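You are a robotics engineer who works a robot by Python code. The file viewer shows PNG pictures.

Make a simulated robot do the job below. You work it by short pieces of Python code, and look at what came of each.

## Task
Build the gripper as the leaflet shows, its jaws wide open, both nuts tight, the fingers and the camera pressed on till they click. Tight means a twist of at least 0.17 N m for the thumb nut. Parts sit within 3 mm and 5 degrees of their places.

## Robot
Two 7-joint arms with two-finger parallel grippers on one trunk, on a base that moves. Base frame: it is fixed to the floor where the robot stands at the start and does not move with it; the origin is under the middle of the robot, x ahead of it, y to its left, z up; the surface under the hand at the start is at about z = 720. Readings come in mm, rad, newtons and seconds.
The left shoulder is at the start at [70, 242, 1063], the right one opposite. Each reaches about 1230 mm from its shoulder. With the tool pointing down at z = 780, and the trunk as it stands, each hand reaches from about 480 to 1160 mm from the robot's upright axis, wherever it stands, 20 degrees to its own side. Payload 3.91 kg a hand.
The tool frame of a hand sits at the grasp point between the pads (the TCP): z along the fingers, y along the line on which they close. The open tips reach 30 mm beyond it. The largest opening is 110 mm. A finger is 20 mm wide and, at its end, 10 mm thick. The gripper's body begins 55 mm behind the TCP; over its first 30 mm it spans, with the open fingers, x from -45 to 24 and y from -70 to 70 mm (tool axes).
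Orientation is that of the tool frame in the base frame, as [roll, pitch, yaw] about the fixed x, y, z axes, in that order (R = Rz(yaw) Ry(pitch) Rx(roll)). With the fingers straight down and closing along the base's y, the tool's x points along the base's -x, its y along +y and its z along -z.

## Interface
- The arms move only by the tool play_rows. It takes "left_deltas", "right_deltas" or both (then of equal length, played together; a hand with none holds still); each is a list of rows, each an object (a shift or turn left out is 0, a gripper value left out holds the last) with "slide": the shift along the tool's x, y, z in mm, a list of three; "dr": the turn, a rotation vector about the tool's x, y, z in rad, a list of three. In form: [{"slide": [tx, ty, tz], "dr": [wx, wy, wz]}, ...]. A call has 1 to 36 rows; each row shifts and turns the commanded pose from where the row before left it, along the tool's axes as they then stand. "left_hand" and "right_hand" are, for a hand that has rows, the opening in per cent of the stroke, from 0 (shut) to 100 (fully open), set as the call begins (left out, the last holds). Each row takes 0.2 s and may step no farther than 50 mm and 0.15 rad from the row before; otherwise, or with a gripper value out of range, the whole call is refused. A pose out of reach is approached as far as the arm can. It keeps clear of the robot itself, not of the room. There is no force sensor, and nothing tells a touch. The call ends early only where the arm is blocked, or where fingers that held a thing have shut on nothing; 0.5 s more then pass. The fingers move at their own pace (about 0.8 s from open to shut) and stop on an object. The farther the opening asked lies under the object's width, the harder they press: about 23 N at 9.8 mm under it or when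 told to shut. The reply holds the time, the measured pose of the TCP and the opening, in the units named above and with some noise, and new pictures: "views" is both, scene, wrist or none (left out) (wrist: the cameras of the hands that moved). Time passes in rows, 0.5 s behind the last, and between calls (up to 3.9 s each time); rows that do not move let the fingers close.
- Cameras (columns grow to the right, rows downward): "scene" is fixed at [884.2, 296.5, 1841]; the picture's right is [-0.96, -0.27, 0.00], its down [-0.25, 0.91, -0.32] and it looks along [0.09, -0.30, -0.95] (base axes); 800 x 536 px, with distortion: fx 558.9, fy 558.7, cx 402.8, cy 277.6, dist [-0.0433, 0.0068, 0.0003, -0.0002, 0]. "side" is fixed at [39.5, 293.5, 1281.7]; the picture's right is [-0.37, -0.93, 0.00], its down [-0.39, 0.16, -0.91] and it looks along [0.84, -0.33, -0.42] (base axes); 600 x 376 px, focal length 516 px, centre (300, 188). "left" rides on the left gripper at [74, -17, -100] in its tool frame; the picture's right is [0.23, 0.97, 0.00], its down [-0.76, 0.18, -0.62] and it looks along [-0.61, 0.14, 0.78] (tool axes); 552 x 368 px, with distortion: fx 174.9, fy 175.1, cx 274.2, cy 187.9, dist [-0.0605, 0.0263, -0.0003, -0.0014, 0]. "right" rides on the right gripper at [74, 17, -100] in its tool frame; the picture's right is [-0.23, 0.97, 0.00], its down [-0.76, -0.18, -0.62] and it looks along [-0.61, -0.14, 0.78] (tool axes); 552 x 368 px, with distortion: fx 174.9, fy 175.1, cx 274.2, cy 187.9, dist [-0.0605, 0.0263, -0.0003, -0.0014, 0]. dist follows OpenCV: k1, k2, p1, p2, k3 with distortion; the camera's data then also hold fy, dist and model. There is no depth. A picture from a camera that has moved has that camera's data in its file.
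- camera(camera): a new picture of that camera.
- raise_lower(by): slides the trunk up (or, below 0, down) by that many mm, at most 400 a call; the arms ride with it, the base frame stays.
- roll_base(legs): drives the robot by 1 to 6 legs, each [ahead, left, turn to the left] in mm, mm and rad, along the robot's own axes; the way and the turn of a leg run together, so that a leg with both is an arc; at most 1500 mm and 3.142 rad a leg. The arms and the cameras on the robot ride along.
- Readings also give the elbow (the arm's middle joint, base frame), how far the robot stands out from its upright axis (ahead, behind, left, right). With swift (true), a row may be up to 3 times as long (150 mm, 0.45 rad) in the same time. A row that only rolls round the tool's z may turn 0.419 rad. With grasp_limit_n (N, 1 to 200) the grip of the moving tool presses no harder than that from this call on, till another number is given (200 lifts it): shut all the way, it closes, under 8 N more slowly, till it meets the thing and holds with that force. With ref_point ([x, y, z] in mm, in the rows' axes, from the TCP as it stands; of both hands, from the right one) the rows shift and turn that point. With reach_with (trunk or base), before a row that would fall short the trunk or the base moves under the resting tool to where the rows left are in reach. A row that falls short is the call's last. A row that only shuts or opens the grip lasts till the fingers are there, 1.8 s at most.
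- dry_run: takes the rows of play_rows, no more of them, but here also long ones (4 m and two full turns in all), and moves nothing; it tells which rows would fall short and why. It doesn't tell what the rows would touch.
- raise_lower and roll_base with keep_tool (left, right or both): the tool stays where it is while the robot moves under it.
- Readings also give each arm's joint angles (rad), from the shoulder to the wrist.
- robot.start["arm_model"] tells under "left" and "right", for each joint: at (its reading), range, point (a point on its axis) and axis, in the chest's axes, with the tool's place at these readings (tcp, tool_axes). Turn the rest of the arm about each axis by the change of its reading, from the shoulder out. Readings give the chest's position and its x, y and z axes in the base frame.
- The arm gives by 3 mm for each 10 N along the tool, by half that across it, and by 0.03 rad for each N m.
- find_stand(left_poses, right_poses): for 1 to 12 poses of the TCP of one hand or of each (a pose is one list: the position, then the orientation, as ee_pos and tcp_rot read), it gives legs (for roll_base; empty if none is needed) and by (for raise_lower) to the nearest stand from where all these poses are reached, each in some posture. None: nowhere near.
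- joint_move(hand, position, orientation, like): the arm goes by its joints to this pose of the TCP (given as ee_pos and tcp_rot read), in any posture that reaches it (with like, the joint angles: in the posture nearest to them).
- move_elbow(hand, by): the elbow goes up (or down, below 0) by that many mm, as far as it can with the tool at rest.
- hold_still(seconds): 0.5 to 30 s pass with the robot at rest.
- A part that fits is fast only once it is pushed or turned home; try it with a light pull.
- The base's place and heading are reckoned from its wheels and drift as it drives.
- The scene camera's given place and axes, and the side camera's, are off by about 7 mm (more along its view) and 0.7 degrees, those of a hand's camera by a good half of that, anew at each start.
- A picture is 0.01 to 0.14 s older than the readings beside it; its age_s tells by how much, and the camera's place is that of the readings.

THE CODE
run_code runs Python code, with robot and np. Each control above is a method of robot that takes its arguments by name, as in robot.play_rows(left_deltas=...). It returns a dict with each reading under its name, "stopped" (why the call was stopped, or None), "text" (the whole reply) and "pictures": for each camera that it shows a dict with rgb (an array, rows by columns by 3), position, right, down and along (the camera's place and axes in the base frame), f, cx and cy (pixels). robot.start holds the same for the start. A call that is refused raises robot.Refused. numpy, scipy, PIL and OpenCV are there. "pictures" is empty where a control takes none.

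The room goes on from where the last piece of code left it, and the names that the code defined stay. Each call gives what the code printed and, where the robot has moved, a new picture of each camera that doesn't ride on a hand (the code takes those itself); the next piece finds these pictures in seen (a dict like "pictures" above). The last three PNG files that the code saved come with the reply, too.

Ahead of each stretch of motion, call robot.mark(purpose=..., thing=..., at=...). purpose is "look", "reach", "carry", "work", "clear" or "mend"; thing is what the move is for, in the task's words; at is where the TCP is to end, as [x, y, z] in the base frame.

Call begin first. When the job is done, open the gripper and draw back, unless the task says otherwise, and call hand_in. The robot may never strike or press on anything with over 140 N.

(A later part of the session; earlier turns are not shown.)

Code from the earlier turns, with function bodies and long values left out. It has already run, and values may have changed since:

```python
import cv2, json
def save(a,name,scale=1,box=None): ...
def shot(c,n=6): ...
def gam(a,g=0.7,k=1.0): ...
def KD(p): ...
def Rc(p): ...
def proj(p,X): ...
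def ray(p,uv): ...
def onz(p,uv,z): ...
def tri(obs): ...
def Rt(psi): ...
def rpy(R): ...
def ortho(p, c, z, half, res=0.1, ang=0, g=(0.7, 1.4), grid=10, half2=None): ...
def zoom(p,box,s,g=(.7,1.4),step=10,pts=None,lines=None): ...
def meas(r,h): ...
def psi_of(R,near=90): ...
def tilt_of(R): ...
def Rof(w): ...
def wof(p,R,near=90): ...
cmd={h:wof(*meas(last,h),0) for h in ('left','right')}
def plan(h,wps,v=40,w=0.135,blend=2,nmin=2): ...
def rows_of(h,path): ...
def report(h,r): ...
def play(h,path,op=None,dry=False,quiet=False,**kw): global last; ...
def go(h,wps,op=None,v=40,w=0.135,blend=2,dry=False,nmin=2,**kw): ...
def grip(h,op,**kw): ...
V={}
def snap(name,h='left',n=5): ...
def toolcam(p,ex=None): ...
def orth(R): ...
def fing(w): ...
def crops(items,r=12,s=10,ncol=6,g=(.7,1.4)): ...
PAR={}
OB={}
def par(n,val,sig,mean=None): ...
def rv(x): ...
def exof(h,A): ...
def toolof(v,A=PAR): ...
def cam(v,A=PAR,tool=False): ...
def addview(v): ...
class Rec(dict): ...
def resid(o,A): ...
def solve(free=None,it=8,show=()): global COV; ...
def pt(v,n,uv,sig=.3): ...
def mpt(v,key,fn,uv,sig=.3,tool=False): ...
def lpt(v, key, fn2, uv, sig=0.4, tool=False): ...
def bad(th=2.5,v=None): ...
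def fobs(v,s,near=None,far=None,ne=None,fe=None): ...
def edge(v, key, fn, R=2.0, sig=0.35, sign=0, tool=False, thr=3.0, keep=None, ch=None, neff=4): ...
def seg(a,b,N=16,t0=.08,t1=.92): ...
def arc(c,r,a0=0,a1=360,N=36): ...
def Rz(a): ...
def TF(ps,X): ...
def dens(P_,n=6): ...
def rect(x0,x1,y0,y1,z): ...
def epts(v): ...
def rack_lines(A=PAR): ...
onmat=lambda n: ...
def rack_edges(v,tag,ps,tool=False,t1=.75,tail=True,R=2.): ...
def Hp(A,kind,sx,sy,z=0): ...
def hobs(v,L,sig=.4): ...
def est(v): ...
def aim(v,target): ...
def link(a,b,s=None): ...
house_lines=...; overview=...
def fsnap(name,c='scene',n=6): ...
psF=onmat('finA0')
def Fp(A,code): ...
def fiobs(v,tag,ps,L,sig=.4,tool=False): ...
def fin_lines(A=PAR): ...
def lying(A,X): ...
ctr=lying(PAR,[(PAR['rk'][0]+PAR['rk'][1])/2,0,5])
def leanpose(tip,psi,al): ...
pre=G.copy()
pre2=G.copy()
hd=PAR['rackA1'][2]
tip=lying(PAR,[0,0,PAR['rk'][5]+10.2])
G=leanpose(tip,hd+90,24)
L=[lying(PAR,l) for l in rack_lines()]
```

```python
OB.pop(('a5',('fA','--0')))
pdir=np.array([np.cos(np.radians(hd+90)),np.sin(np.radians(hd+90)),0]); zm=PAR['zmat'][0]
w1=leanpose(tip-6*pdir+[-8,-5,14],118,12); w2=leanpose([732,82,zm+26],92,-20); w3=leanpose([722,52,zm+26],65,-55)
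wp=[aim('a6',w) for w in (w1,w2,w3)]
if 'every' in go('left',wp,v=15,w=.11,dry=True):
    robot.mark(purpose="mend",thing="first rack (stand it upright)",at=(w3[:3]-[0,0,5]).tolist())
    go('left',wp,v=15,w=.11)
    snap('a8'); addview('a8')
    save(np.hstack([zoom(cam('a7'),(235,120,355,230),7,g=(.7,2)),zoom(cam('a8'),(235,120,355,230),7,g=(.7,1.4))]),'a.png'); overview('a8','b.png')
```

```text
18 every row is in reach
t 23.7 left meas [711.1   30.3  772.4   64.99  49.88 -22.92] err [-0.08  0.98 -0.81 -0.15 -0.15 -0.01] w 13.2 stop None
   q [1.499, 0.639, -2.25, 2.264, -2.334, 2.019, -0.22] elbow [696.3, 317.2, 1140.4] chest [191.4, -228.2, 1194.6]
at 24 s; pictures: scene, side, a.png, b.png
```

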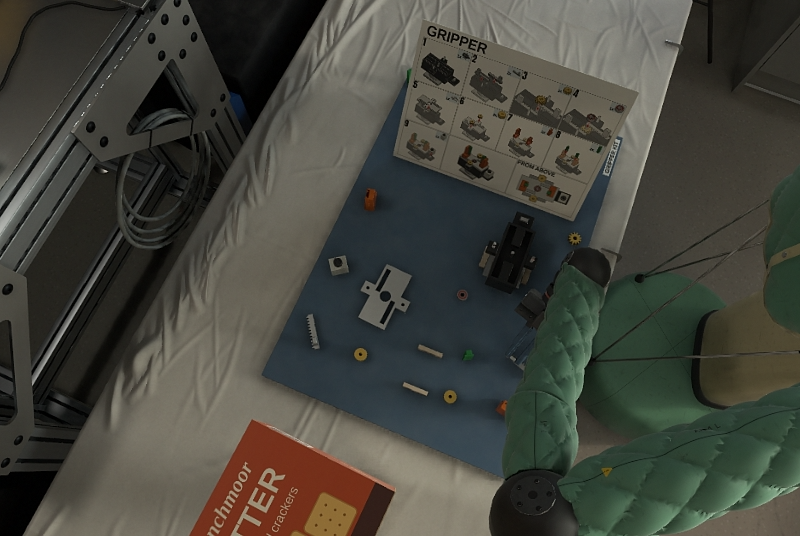

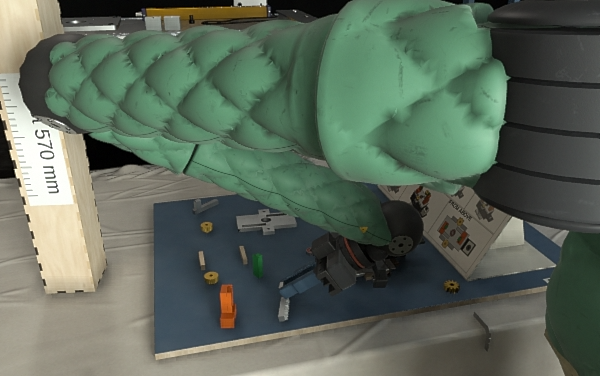

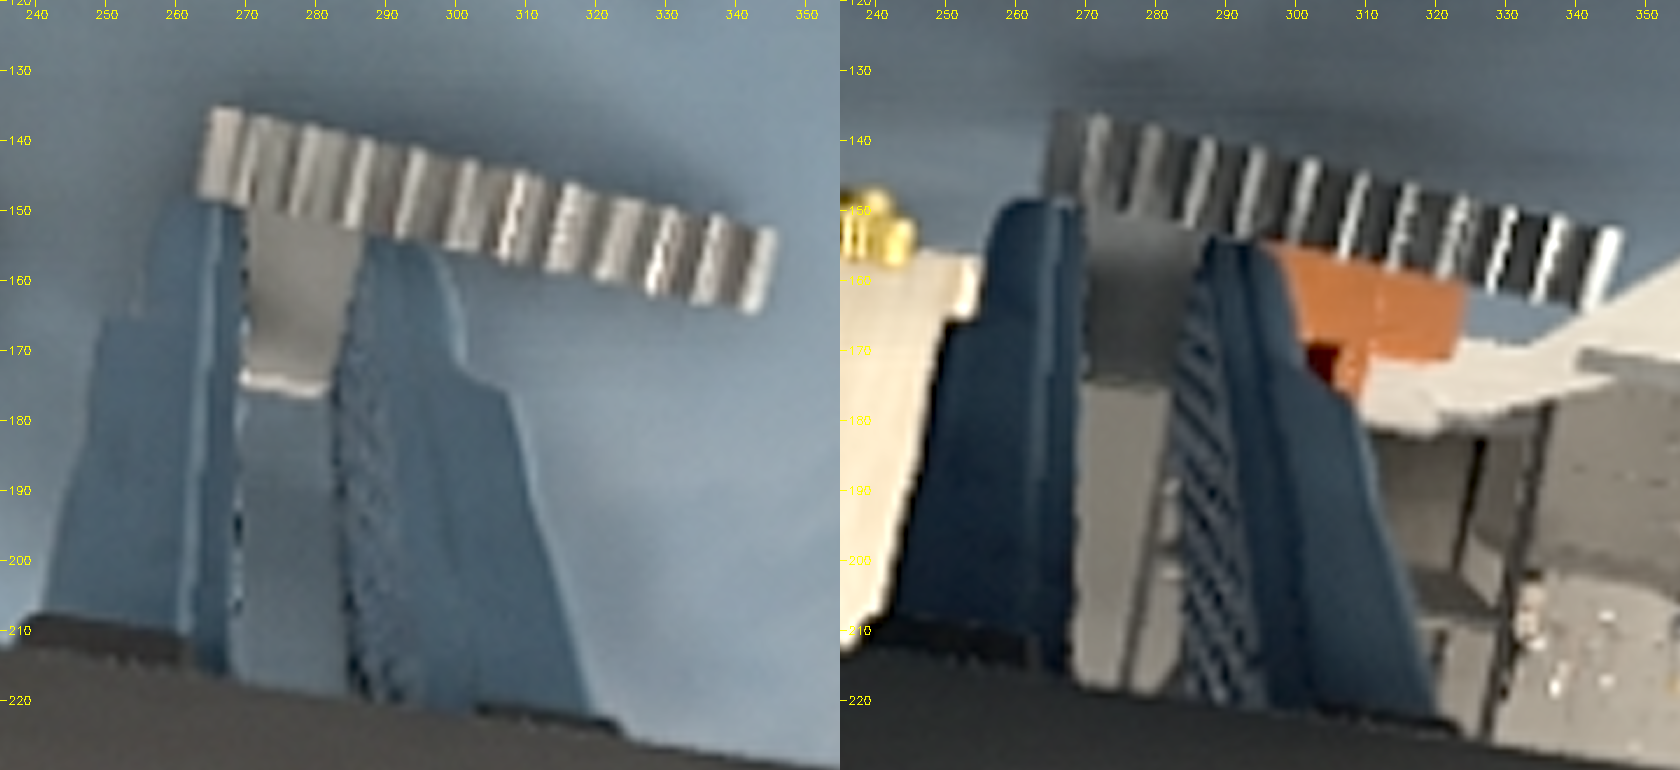

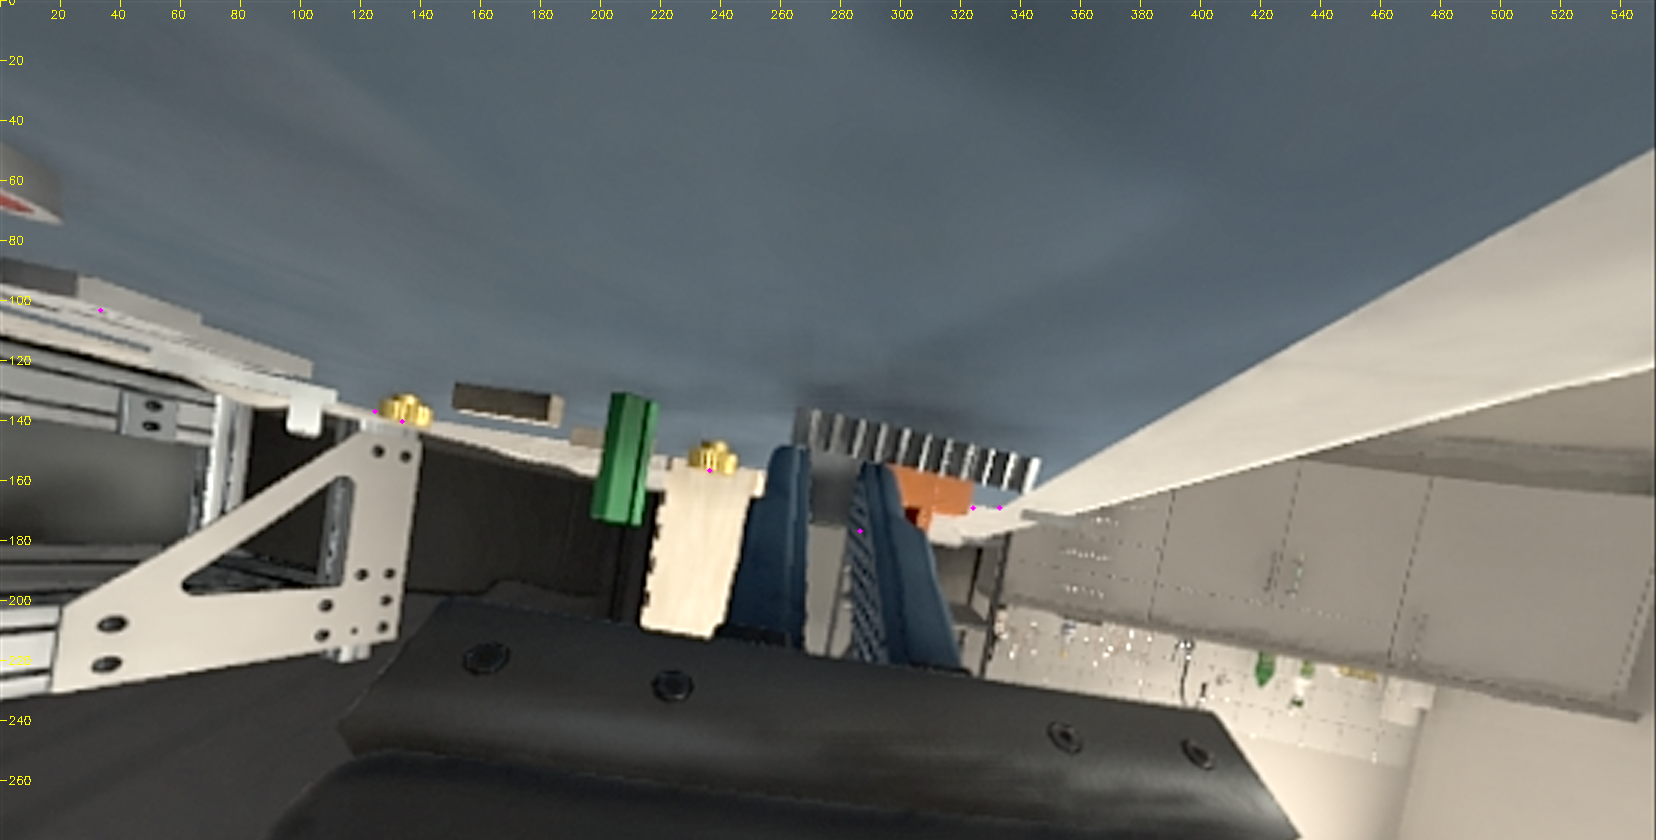

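```python
w4=leanpose([722,52,zm+21],65,-55)
go('left',[aim('a8',w4)],v=4)
grip('left',30)
snap('a9'); addview('a9')
Rr=Rof(w4)@Rof(G).T; edge0=lying(PAR,[0,PAR['rk'][2],0]); e1=w4[:3]+Rr@(edge0-G[:3]); postxy=e1-Rz(-25)@[0,4.5,0]; print(e1,postxy)
w5=leanpose([720,48,zm+46],60,-42); w6=leanpose([postxy[0],postxy[1],zm+48],10,-5); w7=leanpose([postxy[0],postxy[1],zm+42],-25,0)
wp=[aim('a8',w) for w in (w5,w6,w7)]
if 'every' in go('left',wp,v=15,dry=True):
    robot.mark(purpose="mend",thing="first rack (grip its post anew from above)",at=[postxy[0],postxy[1],zm+44])
    go('left',wp,v=15)
    snap('a10'); addview('a10')
    par('rackA2',[postxy[0],postxy[1],-25],10); psA2=onmat('rackA2')
    save(np.hstack([zoom(cam('a9'),(235,90,355,230),7,g=(.7,1.4)),zoom(cam('a10'),(235,60,355,200),7,lines=[TF(psA2(PAR),l) for l in rack_lines()])]),'a.png'); overview('a10','b.png')
```

```text
t 24.7 left meas [713.1   29.9  769.1   64.94  50.05 -23.49] err [ 1.11  0.42  0.06 -0.21  0.01 -0.29] w 13.2 stop None
   q [1.494, 0.635, -2.255, 2.257, -2.342, 2.021, -0.213] elbow [694.8, 318.9, 1135.6] chest [191.4, -228.3, 1194.6]
t 25.5 left meas [712.7   29.8  769.1   65.04  50.17 -23.37] err [ 0.71  0.32  0.06 -0.12  0.12 -0.18] w 30.1 stop None
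   q [1.494, 0.635, -2.255, 2.257, -2.342, 2.023, -0.213] elbow [694.8, 318.9, 1135.6] chest [191.4, -228.3, 1194.6]
[722.42  52.89 730.41] [720.52  48.82 730.41]
17 every row is in reach
t 29.3 left meas [721.4   50.2  802.7  -25.01   0.17  -0.27] err [ 0.51  1.63 -0.13 -0.17 -0.03 -0.31] w 30.1 stop None
   q [1.674, 1.054, -2.157, 2.281, -1.887, 1.164, -2.304] elbow [538.8, 473.0, 1203.7] chest [191.1, -225.0, 1194.0]
at 29 s; pictures: scene, side, a.png, b.png
```

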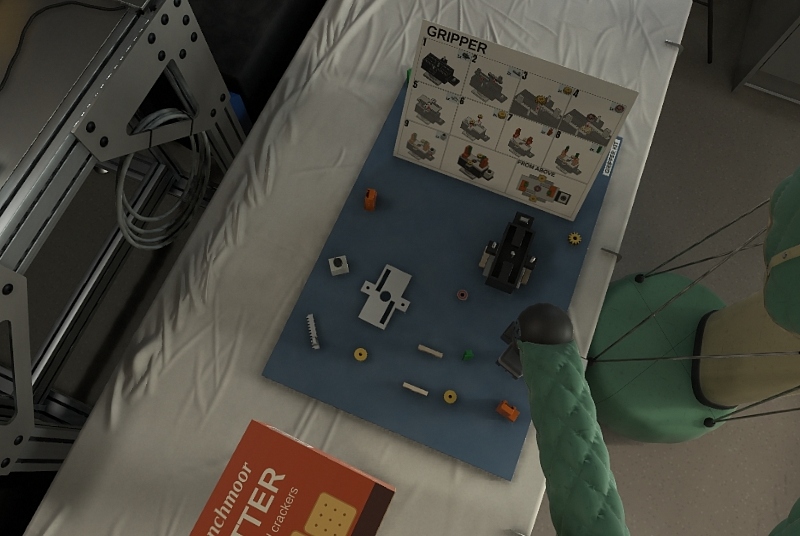

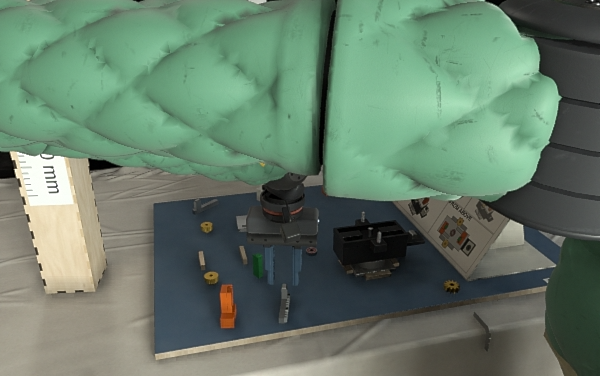

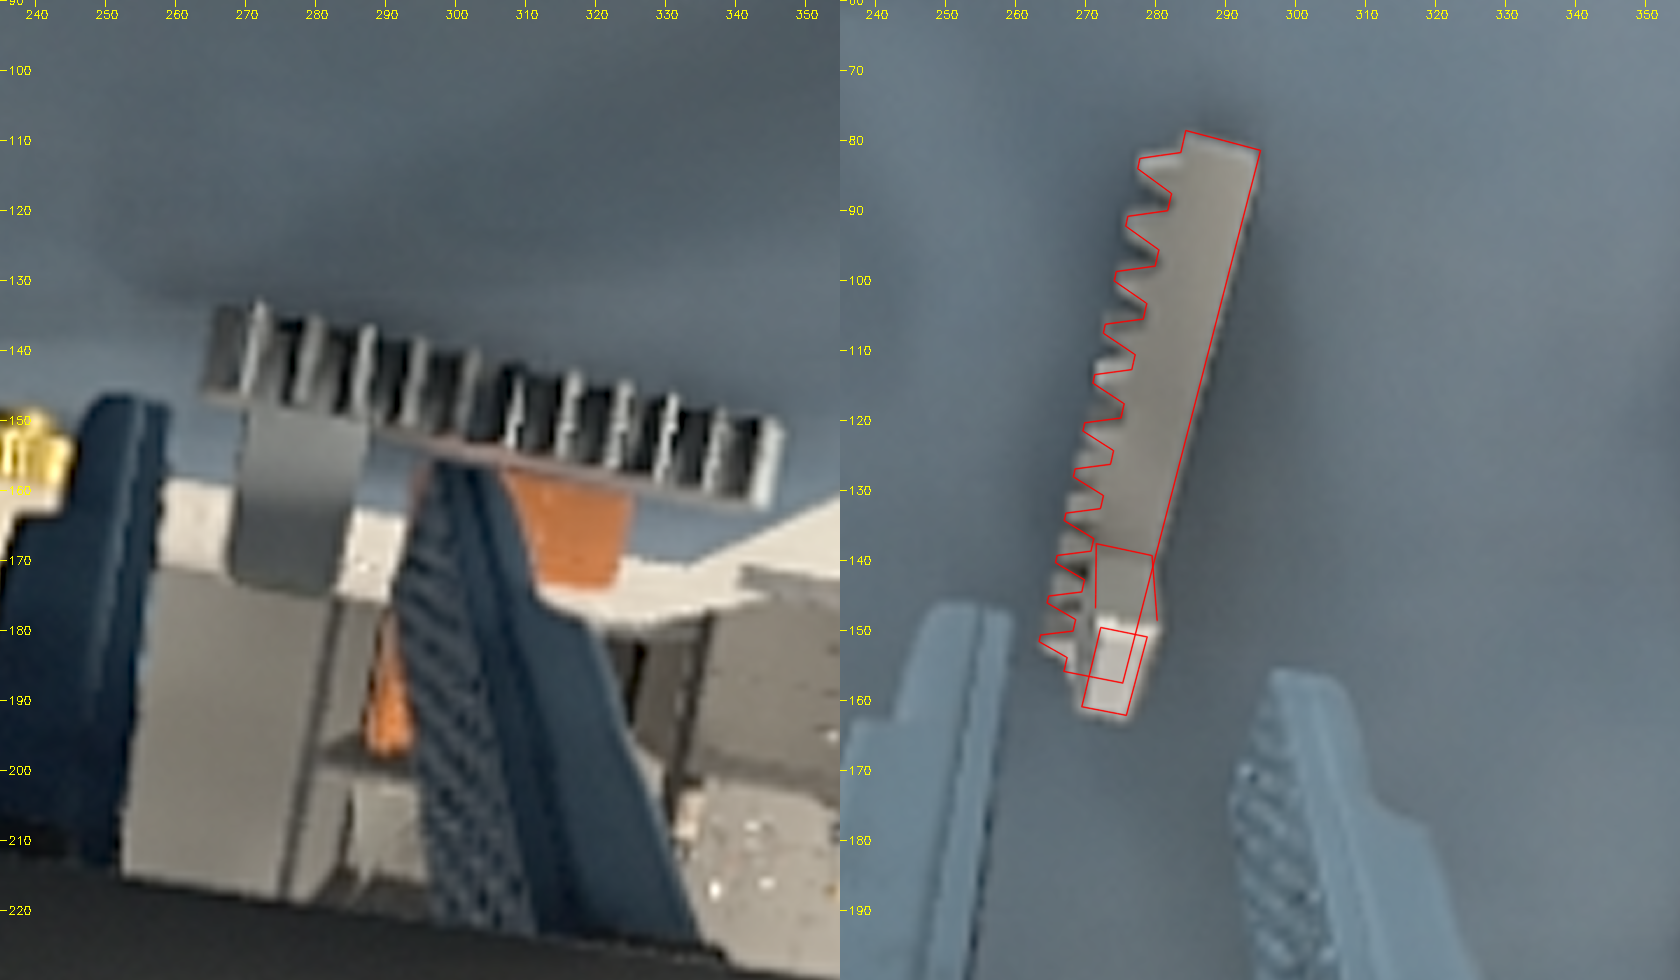

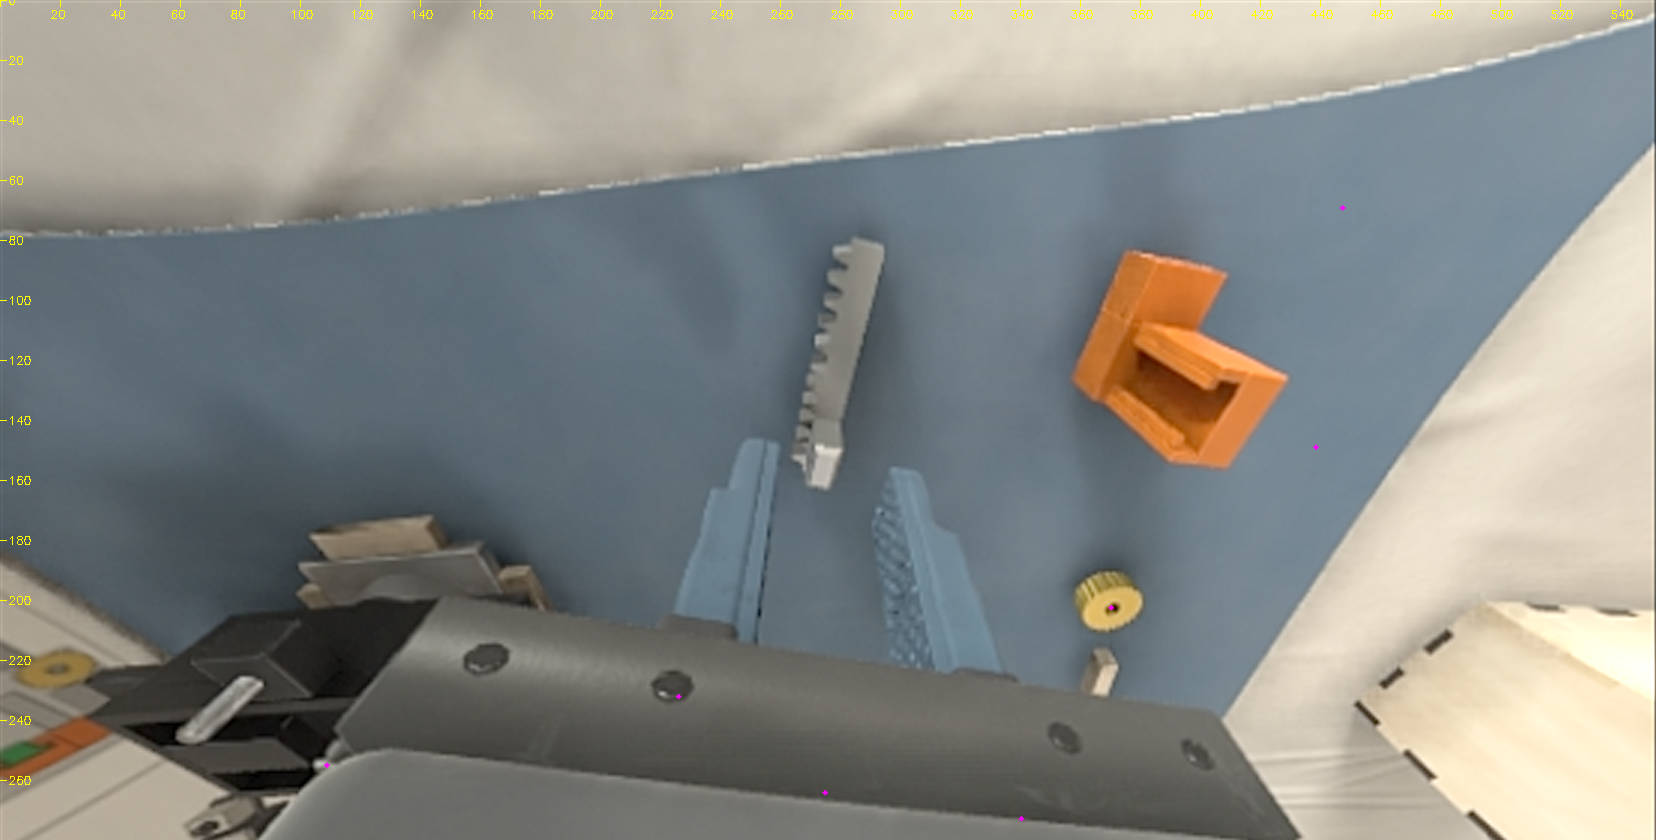

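```python
pt('a10','nutB',(370.6,202.9)); fiobs('a10','fA',psF,{'++t':(429.2,125.7),'+-t':(409.3,156),'+fb':(409,90.7)},.5)
rack_edges('a10','rA',psA2); mpt('a10','postA2',lambda A:TF(psA2(A),[0,0,A['rk'][8]]),(274.3,156.3))
pt('a8','nutB',(236.3,157.5),.7)
solve(show=['rackA2','zmat','exleft']); print(est('a10'))
r_=PAR['rackA2']; go('left',[aim('a10',[r_[0],r_[1],PAR['zmat'][0]+44.3,r_[2]])],v=12)
grip('left',0); snap('a11'); addview('a11')
robot.mark(purpose="carry",thing="first rack",at=TF(PAR['H'],[-43,-18.5,33]).tolist())
go('left',[cmd['left']+[0,0,10,0,0,0]],v=5); snap('a12'); addview('a12')
save(np.hstack([zoom(cam(v),(245,70,315,190),8,lines=[TF(psA2(PAR),l) for l in rack_lines()] if v=='a11' else None) for v in ('a11','a12')]),'a.png')
```

```text
rackA2 [720.61  48.89 -25.06] +- [0.5  0.48 0.42]
zmat [730.84] +- [0.72]
exleft [-0.2  -1.57 -1.89 -0.15 -0.02  0.34] +- [0.26 0.21 0.44 0.07 0.08 0.11]
[721.01  50.2  802.36 -25.04   0.22  -0.26]
t 30.6 left meas [719.1   48.6  773.6  -24.96   0.06   0.35] err [-1.4   1.34 -2.01 -0.08  0.08  0.04] w 30.1 stop None
   q [1.637, 1.031, -2.18, 2.251, -1.916, 1.127, -2.293] elbow [551.3, 464.3, 1195.7] chest [190.7, -226.9, 1194.2]
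t 31.4 left meas [719.7   49.5  775.1  -25.07   0.09   0.4 ] err [-0.8   2.24 -0.51 -0.2   0.11  0.09] w 7.6 stop None
   q [1.637, 1.033, -2.18, 2.251, -1.916, 1.129, -2.295] elbow [551.3, 464.3, 1195.7] chest [190.7, -226.9, 1194.3]
t 32.5 left meas [720.6   49.   785.   -24.9    0.01   0.37] err [ 0.1   1.74 -0.61 -0.03  0.03  0.06] w 7.6 stop None
   q [1.649, 1.04, -2.169, 2.262, -1.901, 1.143, -2.299] elbow [548.6, 470.6, 1197.7] chest [190.7, -226.8, 1194.3]
at 33 s; pictures: scene, side, a.png
```

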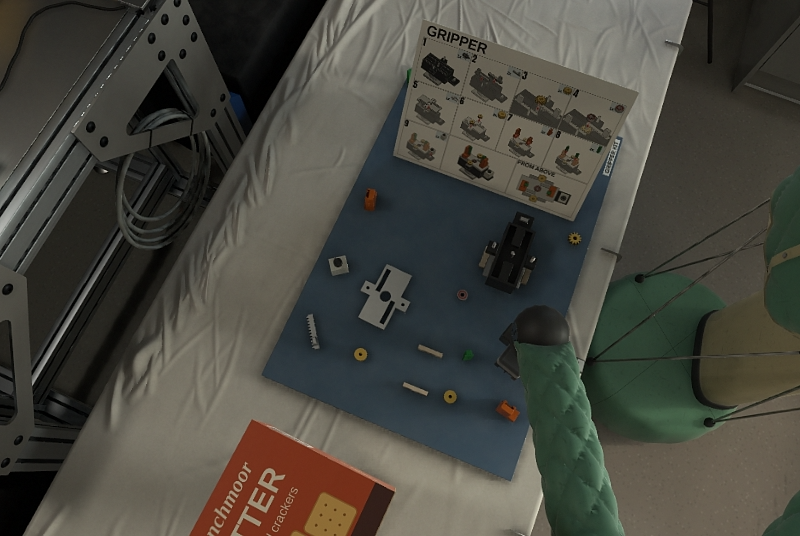

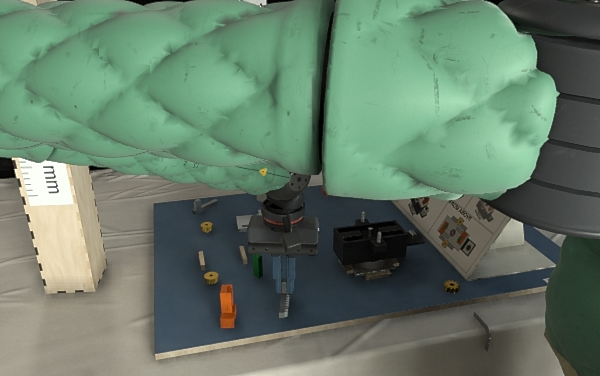

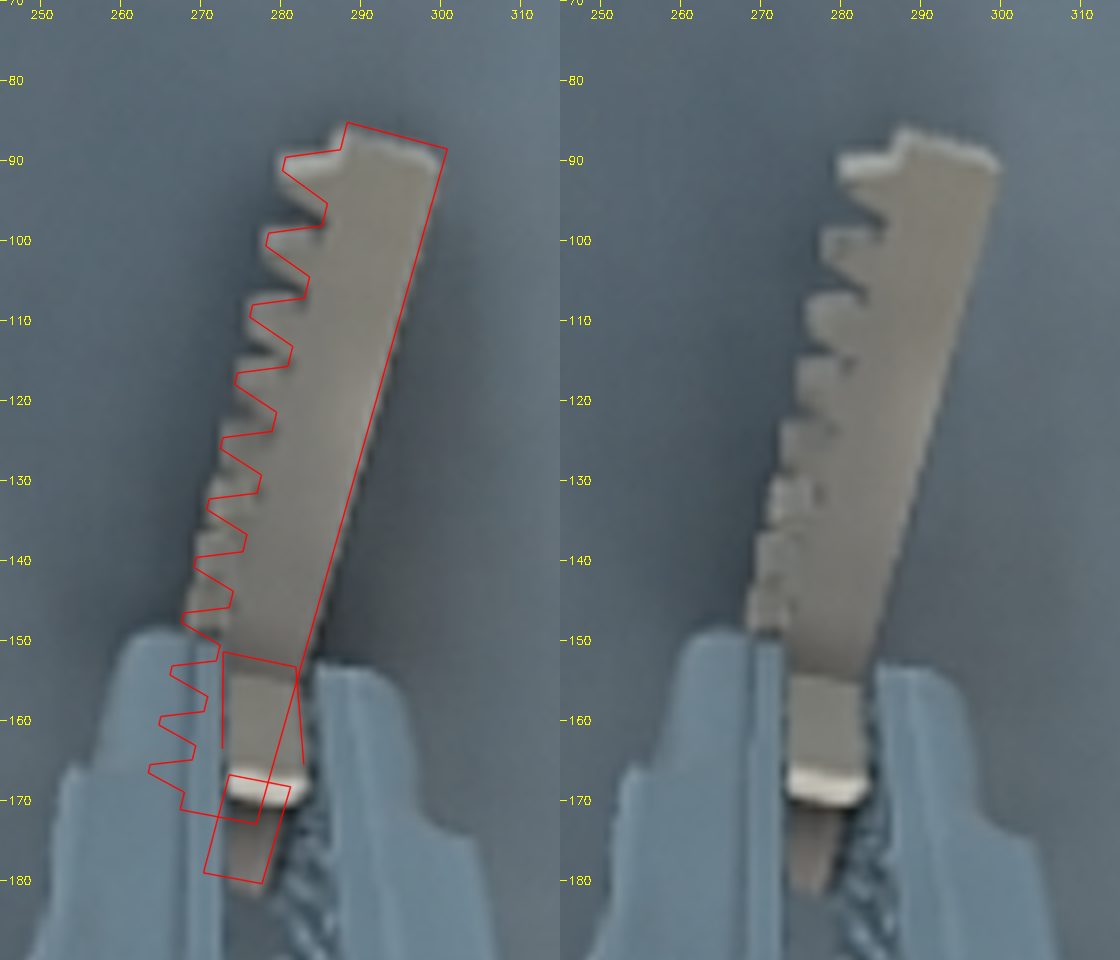

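```python
c=cmd['left']; T=TF(PAR['H'],[-42.5,-18.5,0]); ps=PAR['H'][3]+180
wp=[[c[0]+5,c[1]-25,870,5],[T[0]-5,T[1]+25,886,70],[T[0],T[1],876,ps],aim('a12',[T[0],T[1],T[2]+44.3+7,ps])]
go('left',wp,v=[25,25,20,10])
p=snap('a13'); addview('a13'); print(p['t2'])
overview('a13'); save(zoom(cam('a13'),(170,10,350,190),7,lines=house_lines(),g=(.55,1.6)),'b.png')
```

```text
t 36.6 left meas [758.9  -97.5  853.2   82.71   0.09  -0.22] err [-0.02  1.16  0.04 -0.42  0.11 -0.14] w 7.6 stop None
   q [1.625, 0.771, -1.955, 2.218, -1.768, 1.272, -0.23] elbow [658.5, 369.1, 1201.3] chest [192.0, -227.4, 1193.5]
[758.46 -98.5  852.33]
at 37 s; pictures: scene, side, a.png, b.png
```

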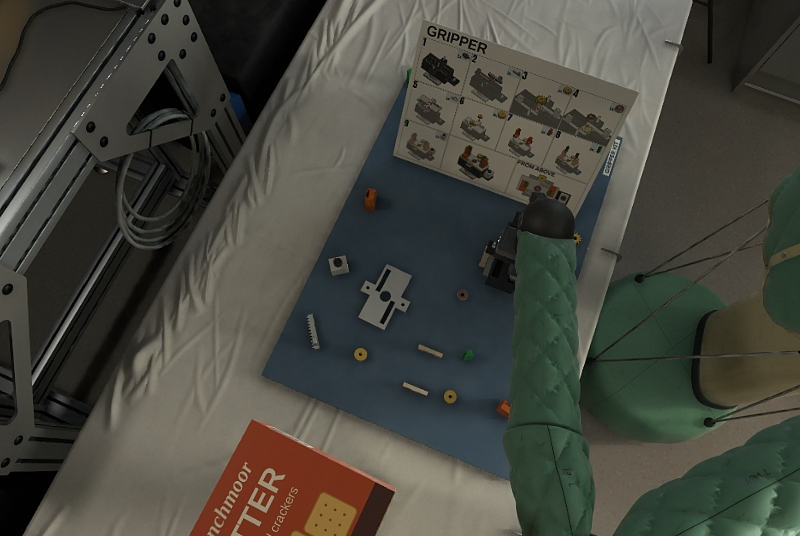

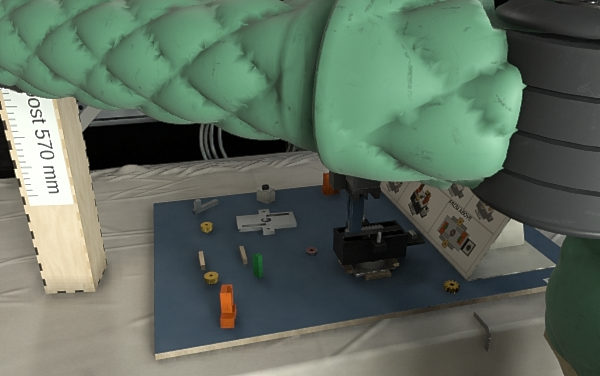

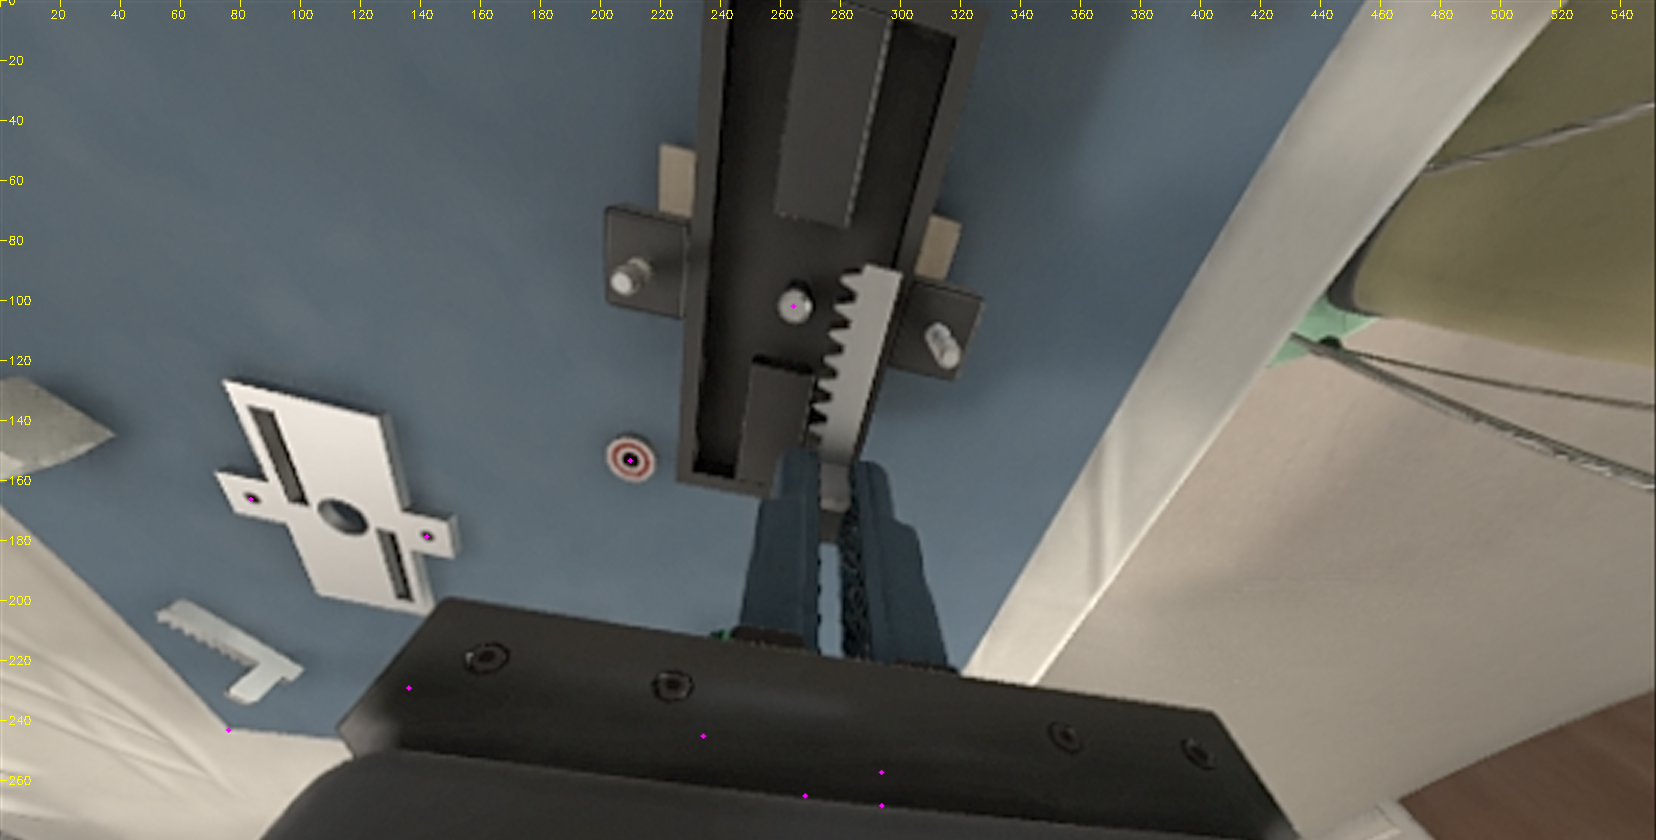

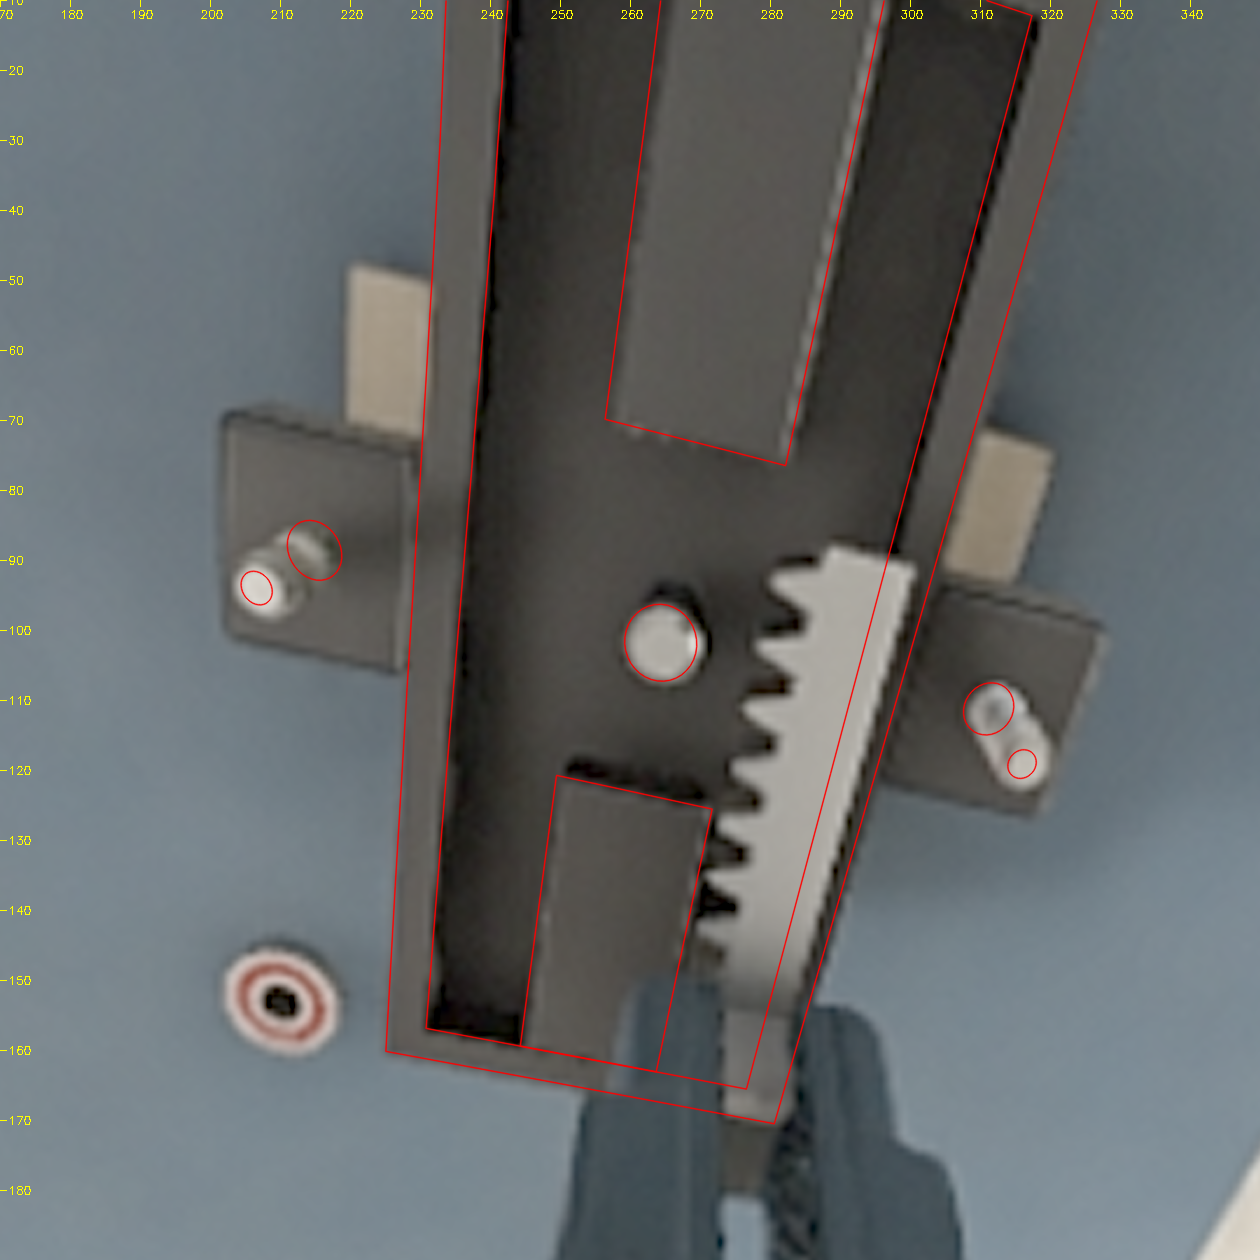

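```python
FL=np.diag([-1.,1,-1])
def inhand(n): return lambda A,X: TF(A[n],X)@FL   # part coords -> tool coords
def inworld(n,v):
    def f(A,X): t,R=toolof(v,A); return (TF(A[n],X)@FL)@R.T+t
    return f
def hand_mask(v,extra=None,margin=2):
    c=cam(v,tool=True); w=V[v]['w']; m=np.zeros((368,552),np.uint8)
    hull=lambda X:cv2.fillConvexPoly(m,cv2.convexHull(np.round(proj(c,X)).astype(np.int32)),1)
    for s in (-1,1):
        hull([[x,s*(w/2+y),z] for x in(-10,10) for y in (0,10) for z in (30,-60)])
        hull([[x,s*(w/2+y),z] for x in(-10,10) for y in (0,16) for z in (4,-60)])
    body=np.array([(148,197),(406,235),(435,285),(552,368),(0,368),(95,268),(111,240)])
    if V[v]['h']=='right': body=np.array([(415,197),(145,236),(100,290),(0,368),(552,368),(468,268),(468,240)])
    cv2.fillPoly(m,[body.astype(np.int32)],1)
    for X in (extra or []): hull(X)
    m=cv2.dilate(m,np.ones((2*margin+1,2*margin+1),np.uint8))
    return lambda q:m[np.clip(np.round(q[:,1]).astype(int),0,367),np.clip(np.round(q[:,0]).astype(int),0,551)]==0
def box(x0,x1,y0,y1,z0,z1): return np.array([[x,y,z] for x in (x0,x1) for y in (y0,y1) for z in (z0,z1)],float)
def house_edges(v,keep,which='iob',R=1.8):
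    cpos=(cam(v)['position']-PAR['H'][:3])@Rz(PAR['H'][3])
    for s in (1,-1):
        if 'i' in which:
            edge(v,('Hiy',s),lambda A,s=s:seg(Hp(A,'i',-1,s),Hp(A,'i',1,s),50,.02,.98),keep=keep,neff=10,thr=2,R=R)
            for s2 in (1,-1): edge(v,('Hix',s,s2),lambda A,s=s,s2=s2:seg(Hp(A,'i',s,s2),Hp(A,'i',s,-s2),6,.04,.24),keep=keep,neff=2,thr=2,R=R)
        if 'o' in which:
            if s*cpos[1]<28:
                for s2 in (1,-1): edge(v,('Hoy',s,s2),lambda A,s=s,s2=s2:seg(Hp(A,'o',s2,s),Hp(A,'o',-s2,s),16,.02,.25),keep=keep,neff=3,thr=2,R=R)
            if s*cpos[0]<62 and s<0: edge(v,('Hox',s),lambda A,s=s:seg(Hp(A,'o',s,1),Hp(A,'o',s,-1),20,.04,.96),keep=keep,neff=3,thr=2,R=R)
        if 'b' in which:
            for s2 in (1,-1): edge(v,('Hby',s,s2),lambda A,s=s,s2=s2:TF(A['H'],seg((s2*20,s*A['hd'][5],0),(s2*56,s*A['hd'][5],0),16)),keep=keep,neff=3,thr=2,R=R)
def studs(v,a=None,b=None,sig=.3):
    for s,uv in ((1,a),(-1,b)):
        if uv: mpt(v,('stud',s),lambda A,s=s:TF(A['H'],[0,s*A['stud'][0],A['stud'][1]]),uv,sig)
def rack_e(v,tag,T,tool=False,keep=None,t1=.8,R=1.5,nt=8,back=True):
    if back: edge(v,tag+'back',lambda A:T(A,seg((A['rk'][0],A['rk'][2],A['rk'][5]),(0,A['rk'][2],A['rk'][5]),24,.04,t1)),tool=tool,neff=8,R=R,keep=keep)
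    edge(v,tag+'tail',lambda A:T(A,seg((A['rk'][0],A['rk'][2],A['rk'][5]),(A['rk'][0],A['rk'][3],A['rk'][5]),6,.2,.8)),tool=tool,neff=2,R=R,keep=keep)
    edge(v,tag+'tips',lambda A:T(A,[[A['rk'][9]+k*2*np.pi,A['rk'][4],A['rk'][5]] for k in range(nt)]),tool=tool,neff=4,R=R,keep=keep,sig=.5)
    for k in range(nt):
        for s in (1,-1): edge(v,(tag,'fl',k,s),lambda A,k=k,s=s:T(A,seg((A['rk'][9]+k*2*np.pi+s*(A['tw'][0]+.45),-5.6,A['rk'][5]),(A['rk'][9]+k*2*np.pi+s*(A['tw'][0]-.45),-8,A['rk'][5]),3,0,1)),tool=tool,neff=1,R=1.3,keep=keep,sig=.5,thr=8)
par('tw',1.45,.5)
par('gA',[0,0,-44.3,0,0,0],np.array([3,.15,2,1,.3,.4])); TA=inhand('gA')
OB[('c','gAmat')]={'raw':lambda A:(inworld('gA','a11')(A,[[-58,0,0],[13,0,0]])[:,2]-A['zmat'][0])/.2}
link('a10','a11'); link('a11','a12')
rackbox=lambda T:[T(PAR,box(-59,14,-9.5,4.5,0,10.5))]
kp=hand_mask('a13',rackbox(TA))
pt('a13','bearing',(210.1,153.1)); pt('a13','ch1',(84,165.9),.5); pt('a13','ch2',(142.7,178.7),.5); pt('a13','shaft',(264.7,101.7)); studs('a13',(206.8,93.9),(316.5,119))
OB[('a13','ch1')]['uv'],OB[('a13','ch2')]['uv']=OB[('a13','ch2')]['uv'],OB[('a13','ch1')]['uv']
for _ in range(2):
    house_edges('a13',kp); rack_e('a13','rA',TA,True)
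    mpt('a13','postbase',lambda A:TA(A,[-A['rk'][6],0,A['rk'][5]]),(278,154.7),.4,True)
    solve(it=5)
solve(it=3,show=['H','hd','stud','sh','gA','rk','tw','zmat','exleft','v_a13']); bad(1.5,'a13')
def inH(X,A=PAR): return (np.array(X)-A['H'][:3])@Rz(A['H'][3])
rk=PAR['rk']; C=[[rk[0],rk[2],0],[rk[1],rk[2],0],[rk[1],rk[4],0],[-24,rk[4],0],[0,0,0]]
print(inH(inworld('gA','a13')(PAR,C)))
save(zoom(cam('a13'),(225,65,330,185),10,lines=house_lines()+[(inworld('gA','a13')(PAR,l),(0,255,0)) for l in rack_lines()],pts=epts('a13'),g=(.55,1.6)),'b.png')
```

```text
H [ 772.13 -141.31  802.46  -96.98] +- [0.46 0.41 0.66 0.12]
hd [57.79 23.55 62.98 28.73 19.07  9.48 12.08] +- [0.2  0.1  0.25 0.12 0.26 0.09 0.69]
stud [39.51 20.4   3.  ] +- [0.24 0.58 0.3 ]
sh [5.97 4.  ] +- [0.51 0.5 ]
gA [  2.17   0.04 -44.17   0.02  -0.03  -0.3 ] +- [0.35 0.13 0.66 0.3  0.3  0.2 ]
rk [-58.53  13.1    4.47  -4.49  -9.52  10.37   7.21   4.    32.6  -55.87] +- [0.25 0.33 0.18 1.   0.27 0.26 0.23 1.   0.35 0.51]
tw [0.96] +- [0.44]
zmat [731.04] +- [0.62]
exleft [-0.19 -1.49 -1.89 -0.11 -0.02  0.36] +- [0.25 0.19 0.42 0.06 0.07 0.09]
v_a13 [ 0.17  0.22 -0.13  0.01 -0.02  0.  ] +- [0.41 0.42 0.43 0.06 0.06 0.05]
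('a13', ('Hby', 1, 1)) mean -0.35 sd 0.47
('a13', ('Hoy', -1, 1)) mean 0.27 sd 0.57
[[ 14.58 -23.05   5.46]
 [-57.05 -22.81   6.11]
 [-57.    -8.83   6.16]
 [-19.9   -8.95   5.82]
 [-43.93 -18.39   6.01]]
at 37 s; pictures: b.png
```

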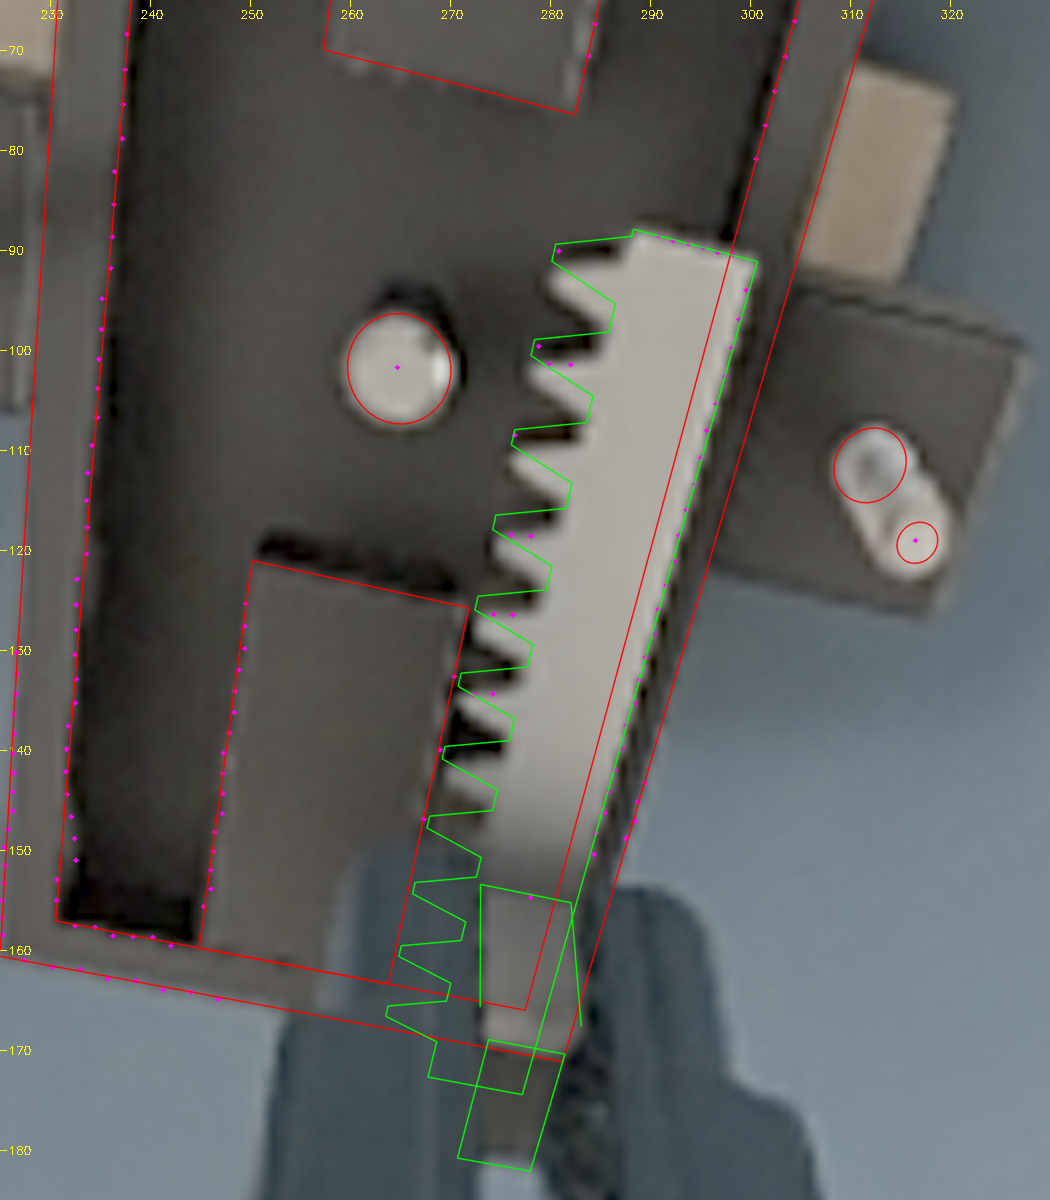

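```python
def drop(v,f):
    for k in [k for k in OB if k[0]==v and f(k[1])]: OB.pop(k)
drop('a13',lambda k:k=='rAtips' or (isinstance(k,tuple) and k[:2]==('rA','fl')))
def tips(v,tag,T,uv,tool=False,k0=0,sig=.4): mpt(v,tag+'tipspts',lambda A:T(A,[[A['rk'][9]+(k0+k)*2*np.pi,A['rk'][4],A['rk'][5]] for k in range(len(uv))]),uv,sig,tool)
tips('a13','rA',TA,[(279.7,92.5),(277.8,102.1),(275.9,111.1),(274.1,119.9),(272.4,127.9),(270.7,135.5)],True)
PAR['rk'][9]=-54.3
solve(it=6,show=['hd','gA','rk','zmat']); rk=PAR['rk']
C=[[rk[0],rk[2],0],[rk[1],rk[2],0],[rk[1],rk[4],0],[-24,rk[4],0],[0,0,0]]
print(inH(inworld('gA','a13')(PAR,C)))
def part_pose(n,v):
    X=inworld(n,v)(PAR,np.vstack([np.zeros(3),np.eye(3)])); return X[0],(X[1:]-X[0]).T
def place(n,v,uvz,yaw,tilt=(0,0)):
    # commanded pose that brings the held part to (uvz, yaw) in the housing's frame
    t,R=toolof(v); pp,Rp=part_pose(n,v); Rg=Rz(PAR['H'][3])@rv([tilt[0],tilt[1],0])@Rz(yaw); pg=TF(PAR['H'],uvz); dR=Rg@Rp.T
    return aim(v,wof(pg+dR@(t-pp),dR@R,V[v]['cmd'][3]))
def show_part(n,v):
    pp,Rp=part_pose(n,v); Rl=Rz(PAR['H'][3]).T@Rp; print(n,v,'uvz',inH(pp),'yaw %.2f'%np.degrees(np.arctan2(Rl[1,0],Rl[0,0])),'z axis (deg)',np.degrees(Rl[:2,2]))
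vc=(PAR['hd'][1]+PAR['hd'][5])/2-(rk[2]+rk[4])/2; print(vc); show_part('gA','a13')
tg=place('gA','a13',[-43.3,-vc,1.0],180); print(tg-cmd['left'])
go('left',[tg],v=3)
p=snap('a14'); addview('a14'); link('a13','a14')
def track(v,prev,keep,which='iob',extra=()):
    t,R=toolof(prev); a,b=V[prev]['cmd'],V[v]['cmd']; PAR['v_'+v][:3]=t+b[:3]-a[:3]-V[v]['t0']
    for R_ in (2.5,1.5):
        house_edges(v,keep,which,R_); solve(free=['v_'+v],it=4)
track('a14','a13',kp)
edge('a14','shaftc',lambda A:TF(A['H'],arc([0,0,A['sh'][0]],A['sh'][1])),neff=6)
solve(it=3); show_part('gA','a14'); print(inH(inworld('gA','a14')(PAR,C)),PAR['hd'])
save(zoom(cam('a14'),(225,65,330,185),10,lines=house_lines()+[(inworld('gA','a14')(PAR,l),(0,255,0)) for l in rack_lines()],pts=epts('a14'),g=(.55,1.6)),'b.png')
```

```text
hd [57.76 23.54 62.95 28.72 19.06  9.47 12.09] +- [0.2  0.1  0.25 0.12 0.26 0.09 0.69]
gA [  2.16   0.08 -43.93   0.35  -0.07  -0.3 ] +- [0.34 0.13 0.64 0.29 0.3  0.2 ]
rk [-58.51  13.18   4.54  -4.49  -9.22  10.48   7.25   4.    32.64 -54.2 ] +- [0.25 0.33 0.18 1.   0.23 0.26 0.23 1.   0.35 0.27]
zmat [731.11] +- [0.61]
[[ 14.61 -22.82   5.68]
 [-57.08 -22.99   6.34]
 [-57.11  -9.23   6.4 ]
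 [-19.93  -9.14   6.05]
 [-43.91 -18.42   6.24]]
18.850131579911082
gA a13 uvz [-43.91 -18.42   6.24] yaw -179.86 z axis (deg) [ 0.53 -0.22]
[-0.29 -0.17 -5.22 -0.14 -0.5   0.28]
t 37.7 left meas [759.   -98.5  846.4   82.71  -0.32   0.19] err [ 0.38  0.33 -1.54 -0.28  0.2  -0.01] w 7.6 stop None
   q [1.614, 0.773, -1.955, 2.213, -1.77, 1.262, -0.237] elbow [661.7, 369.0, 1196.4] chest [191.8, -227.4, 1193.4]
gA a14 uvz [-43.2  -18.89   0.63] yaw -179.82 z axis (deg) [-0.1   0.08]
[[ 15.33 -23.24   0.74]
 [-56.36 -23.46   0.61]
 [-56.41  -9.71   0.59]
 [-19.23  -9.59   0.66]
 [-43.2  -18.89   0.63]] [57.76 23.54 63.03 28.7  19.06  9.41 12.15]
at 38 s; pictures: scene, side, b.png
```

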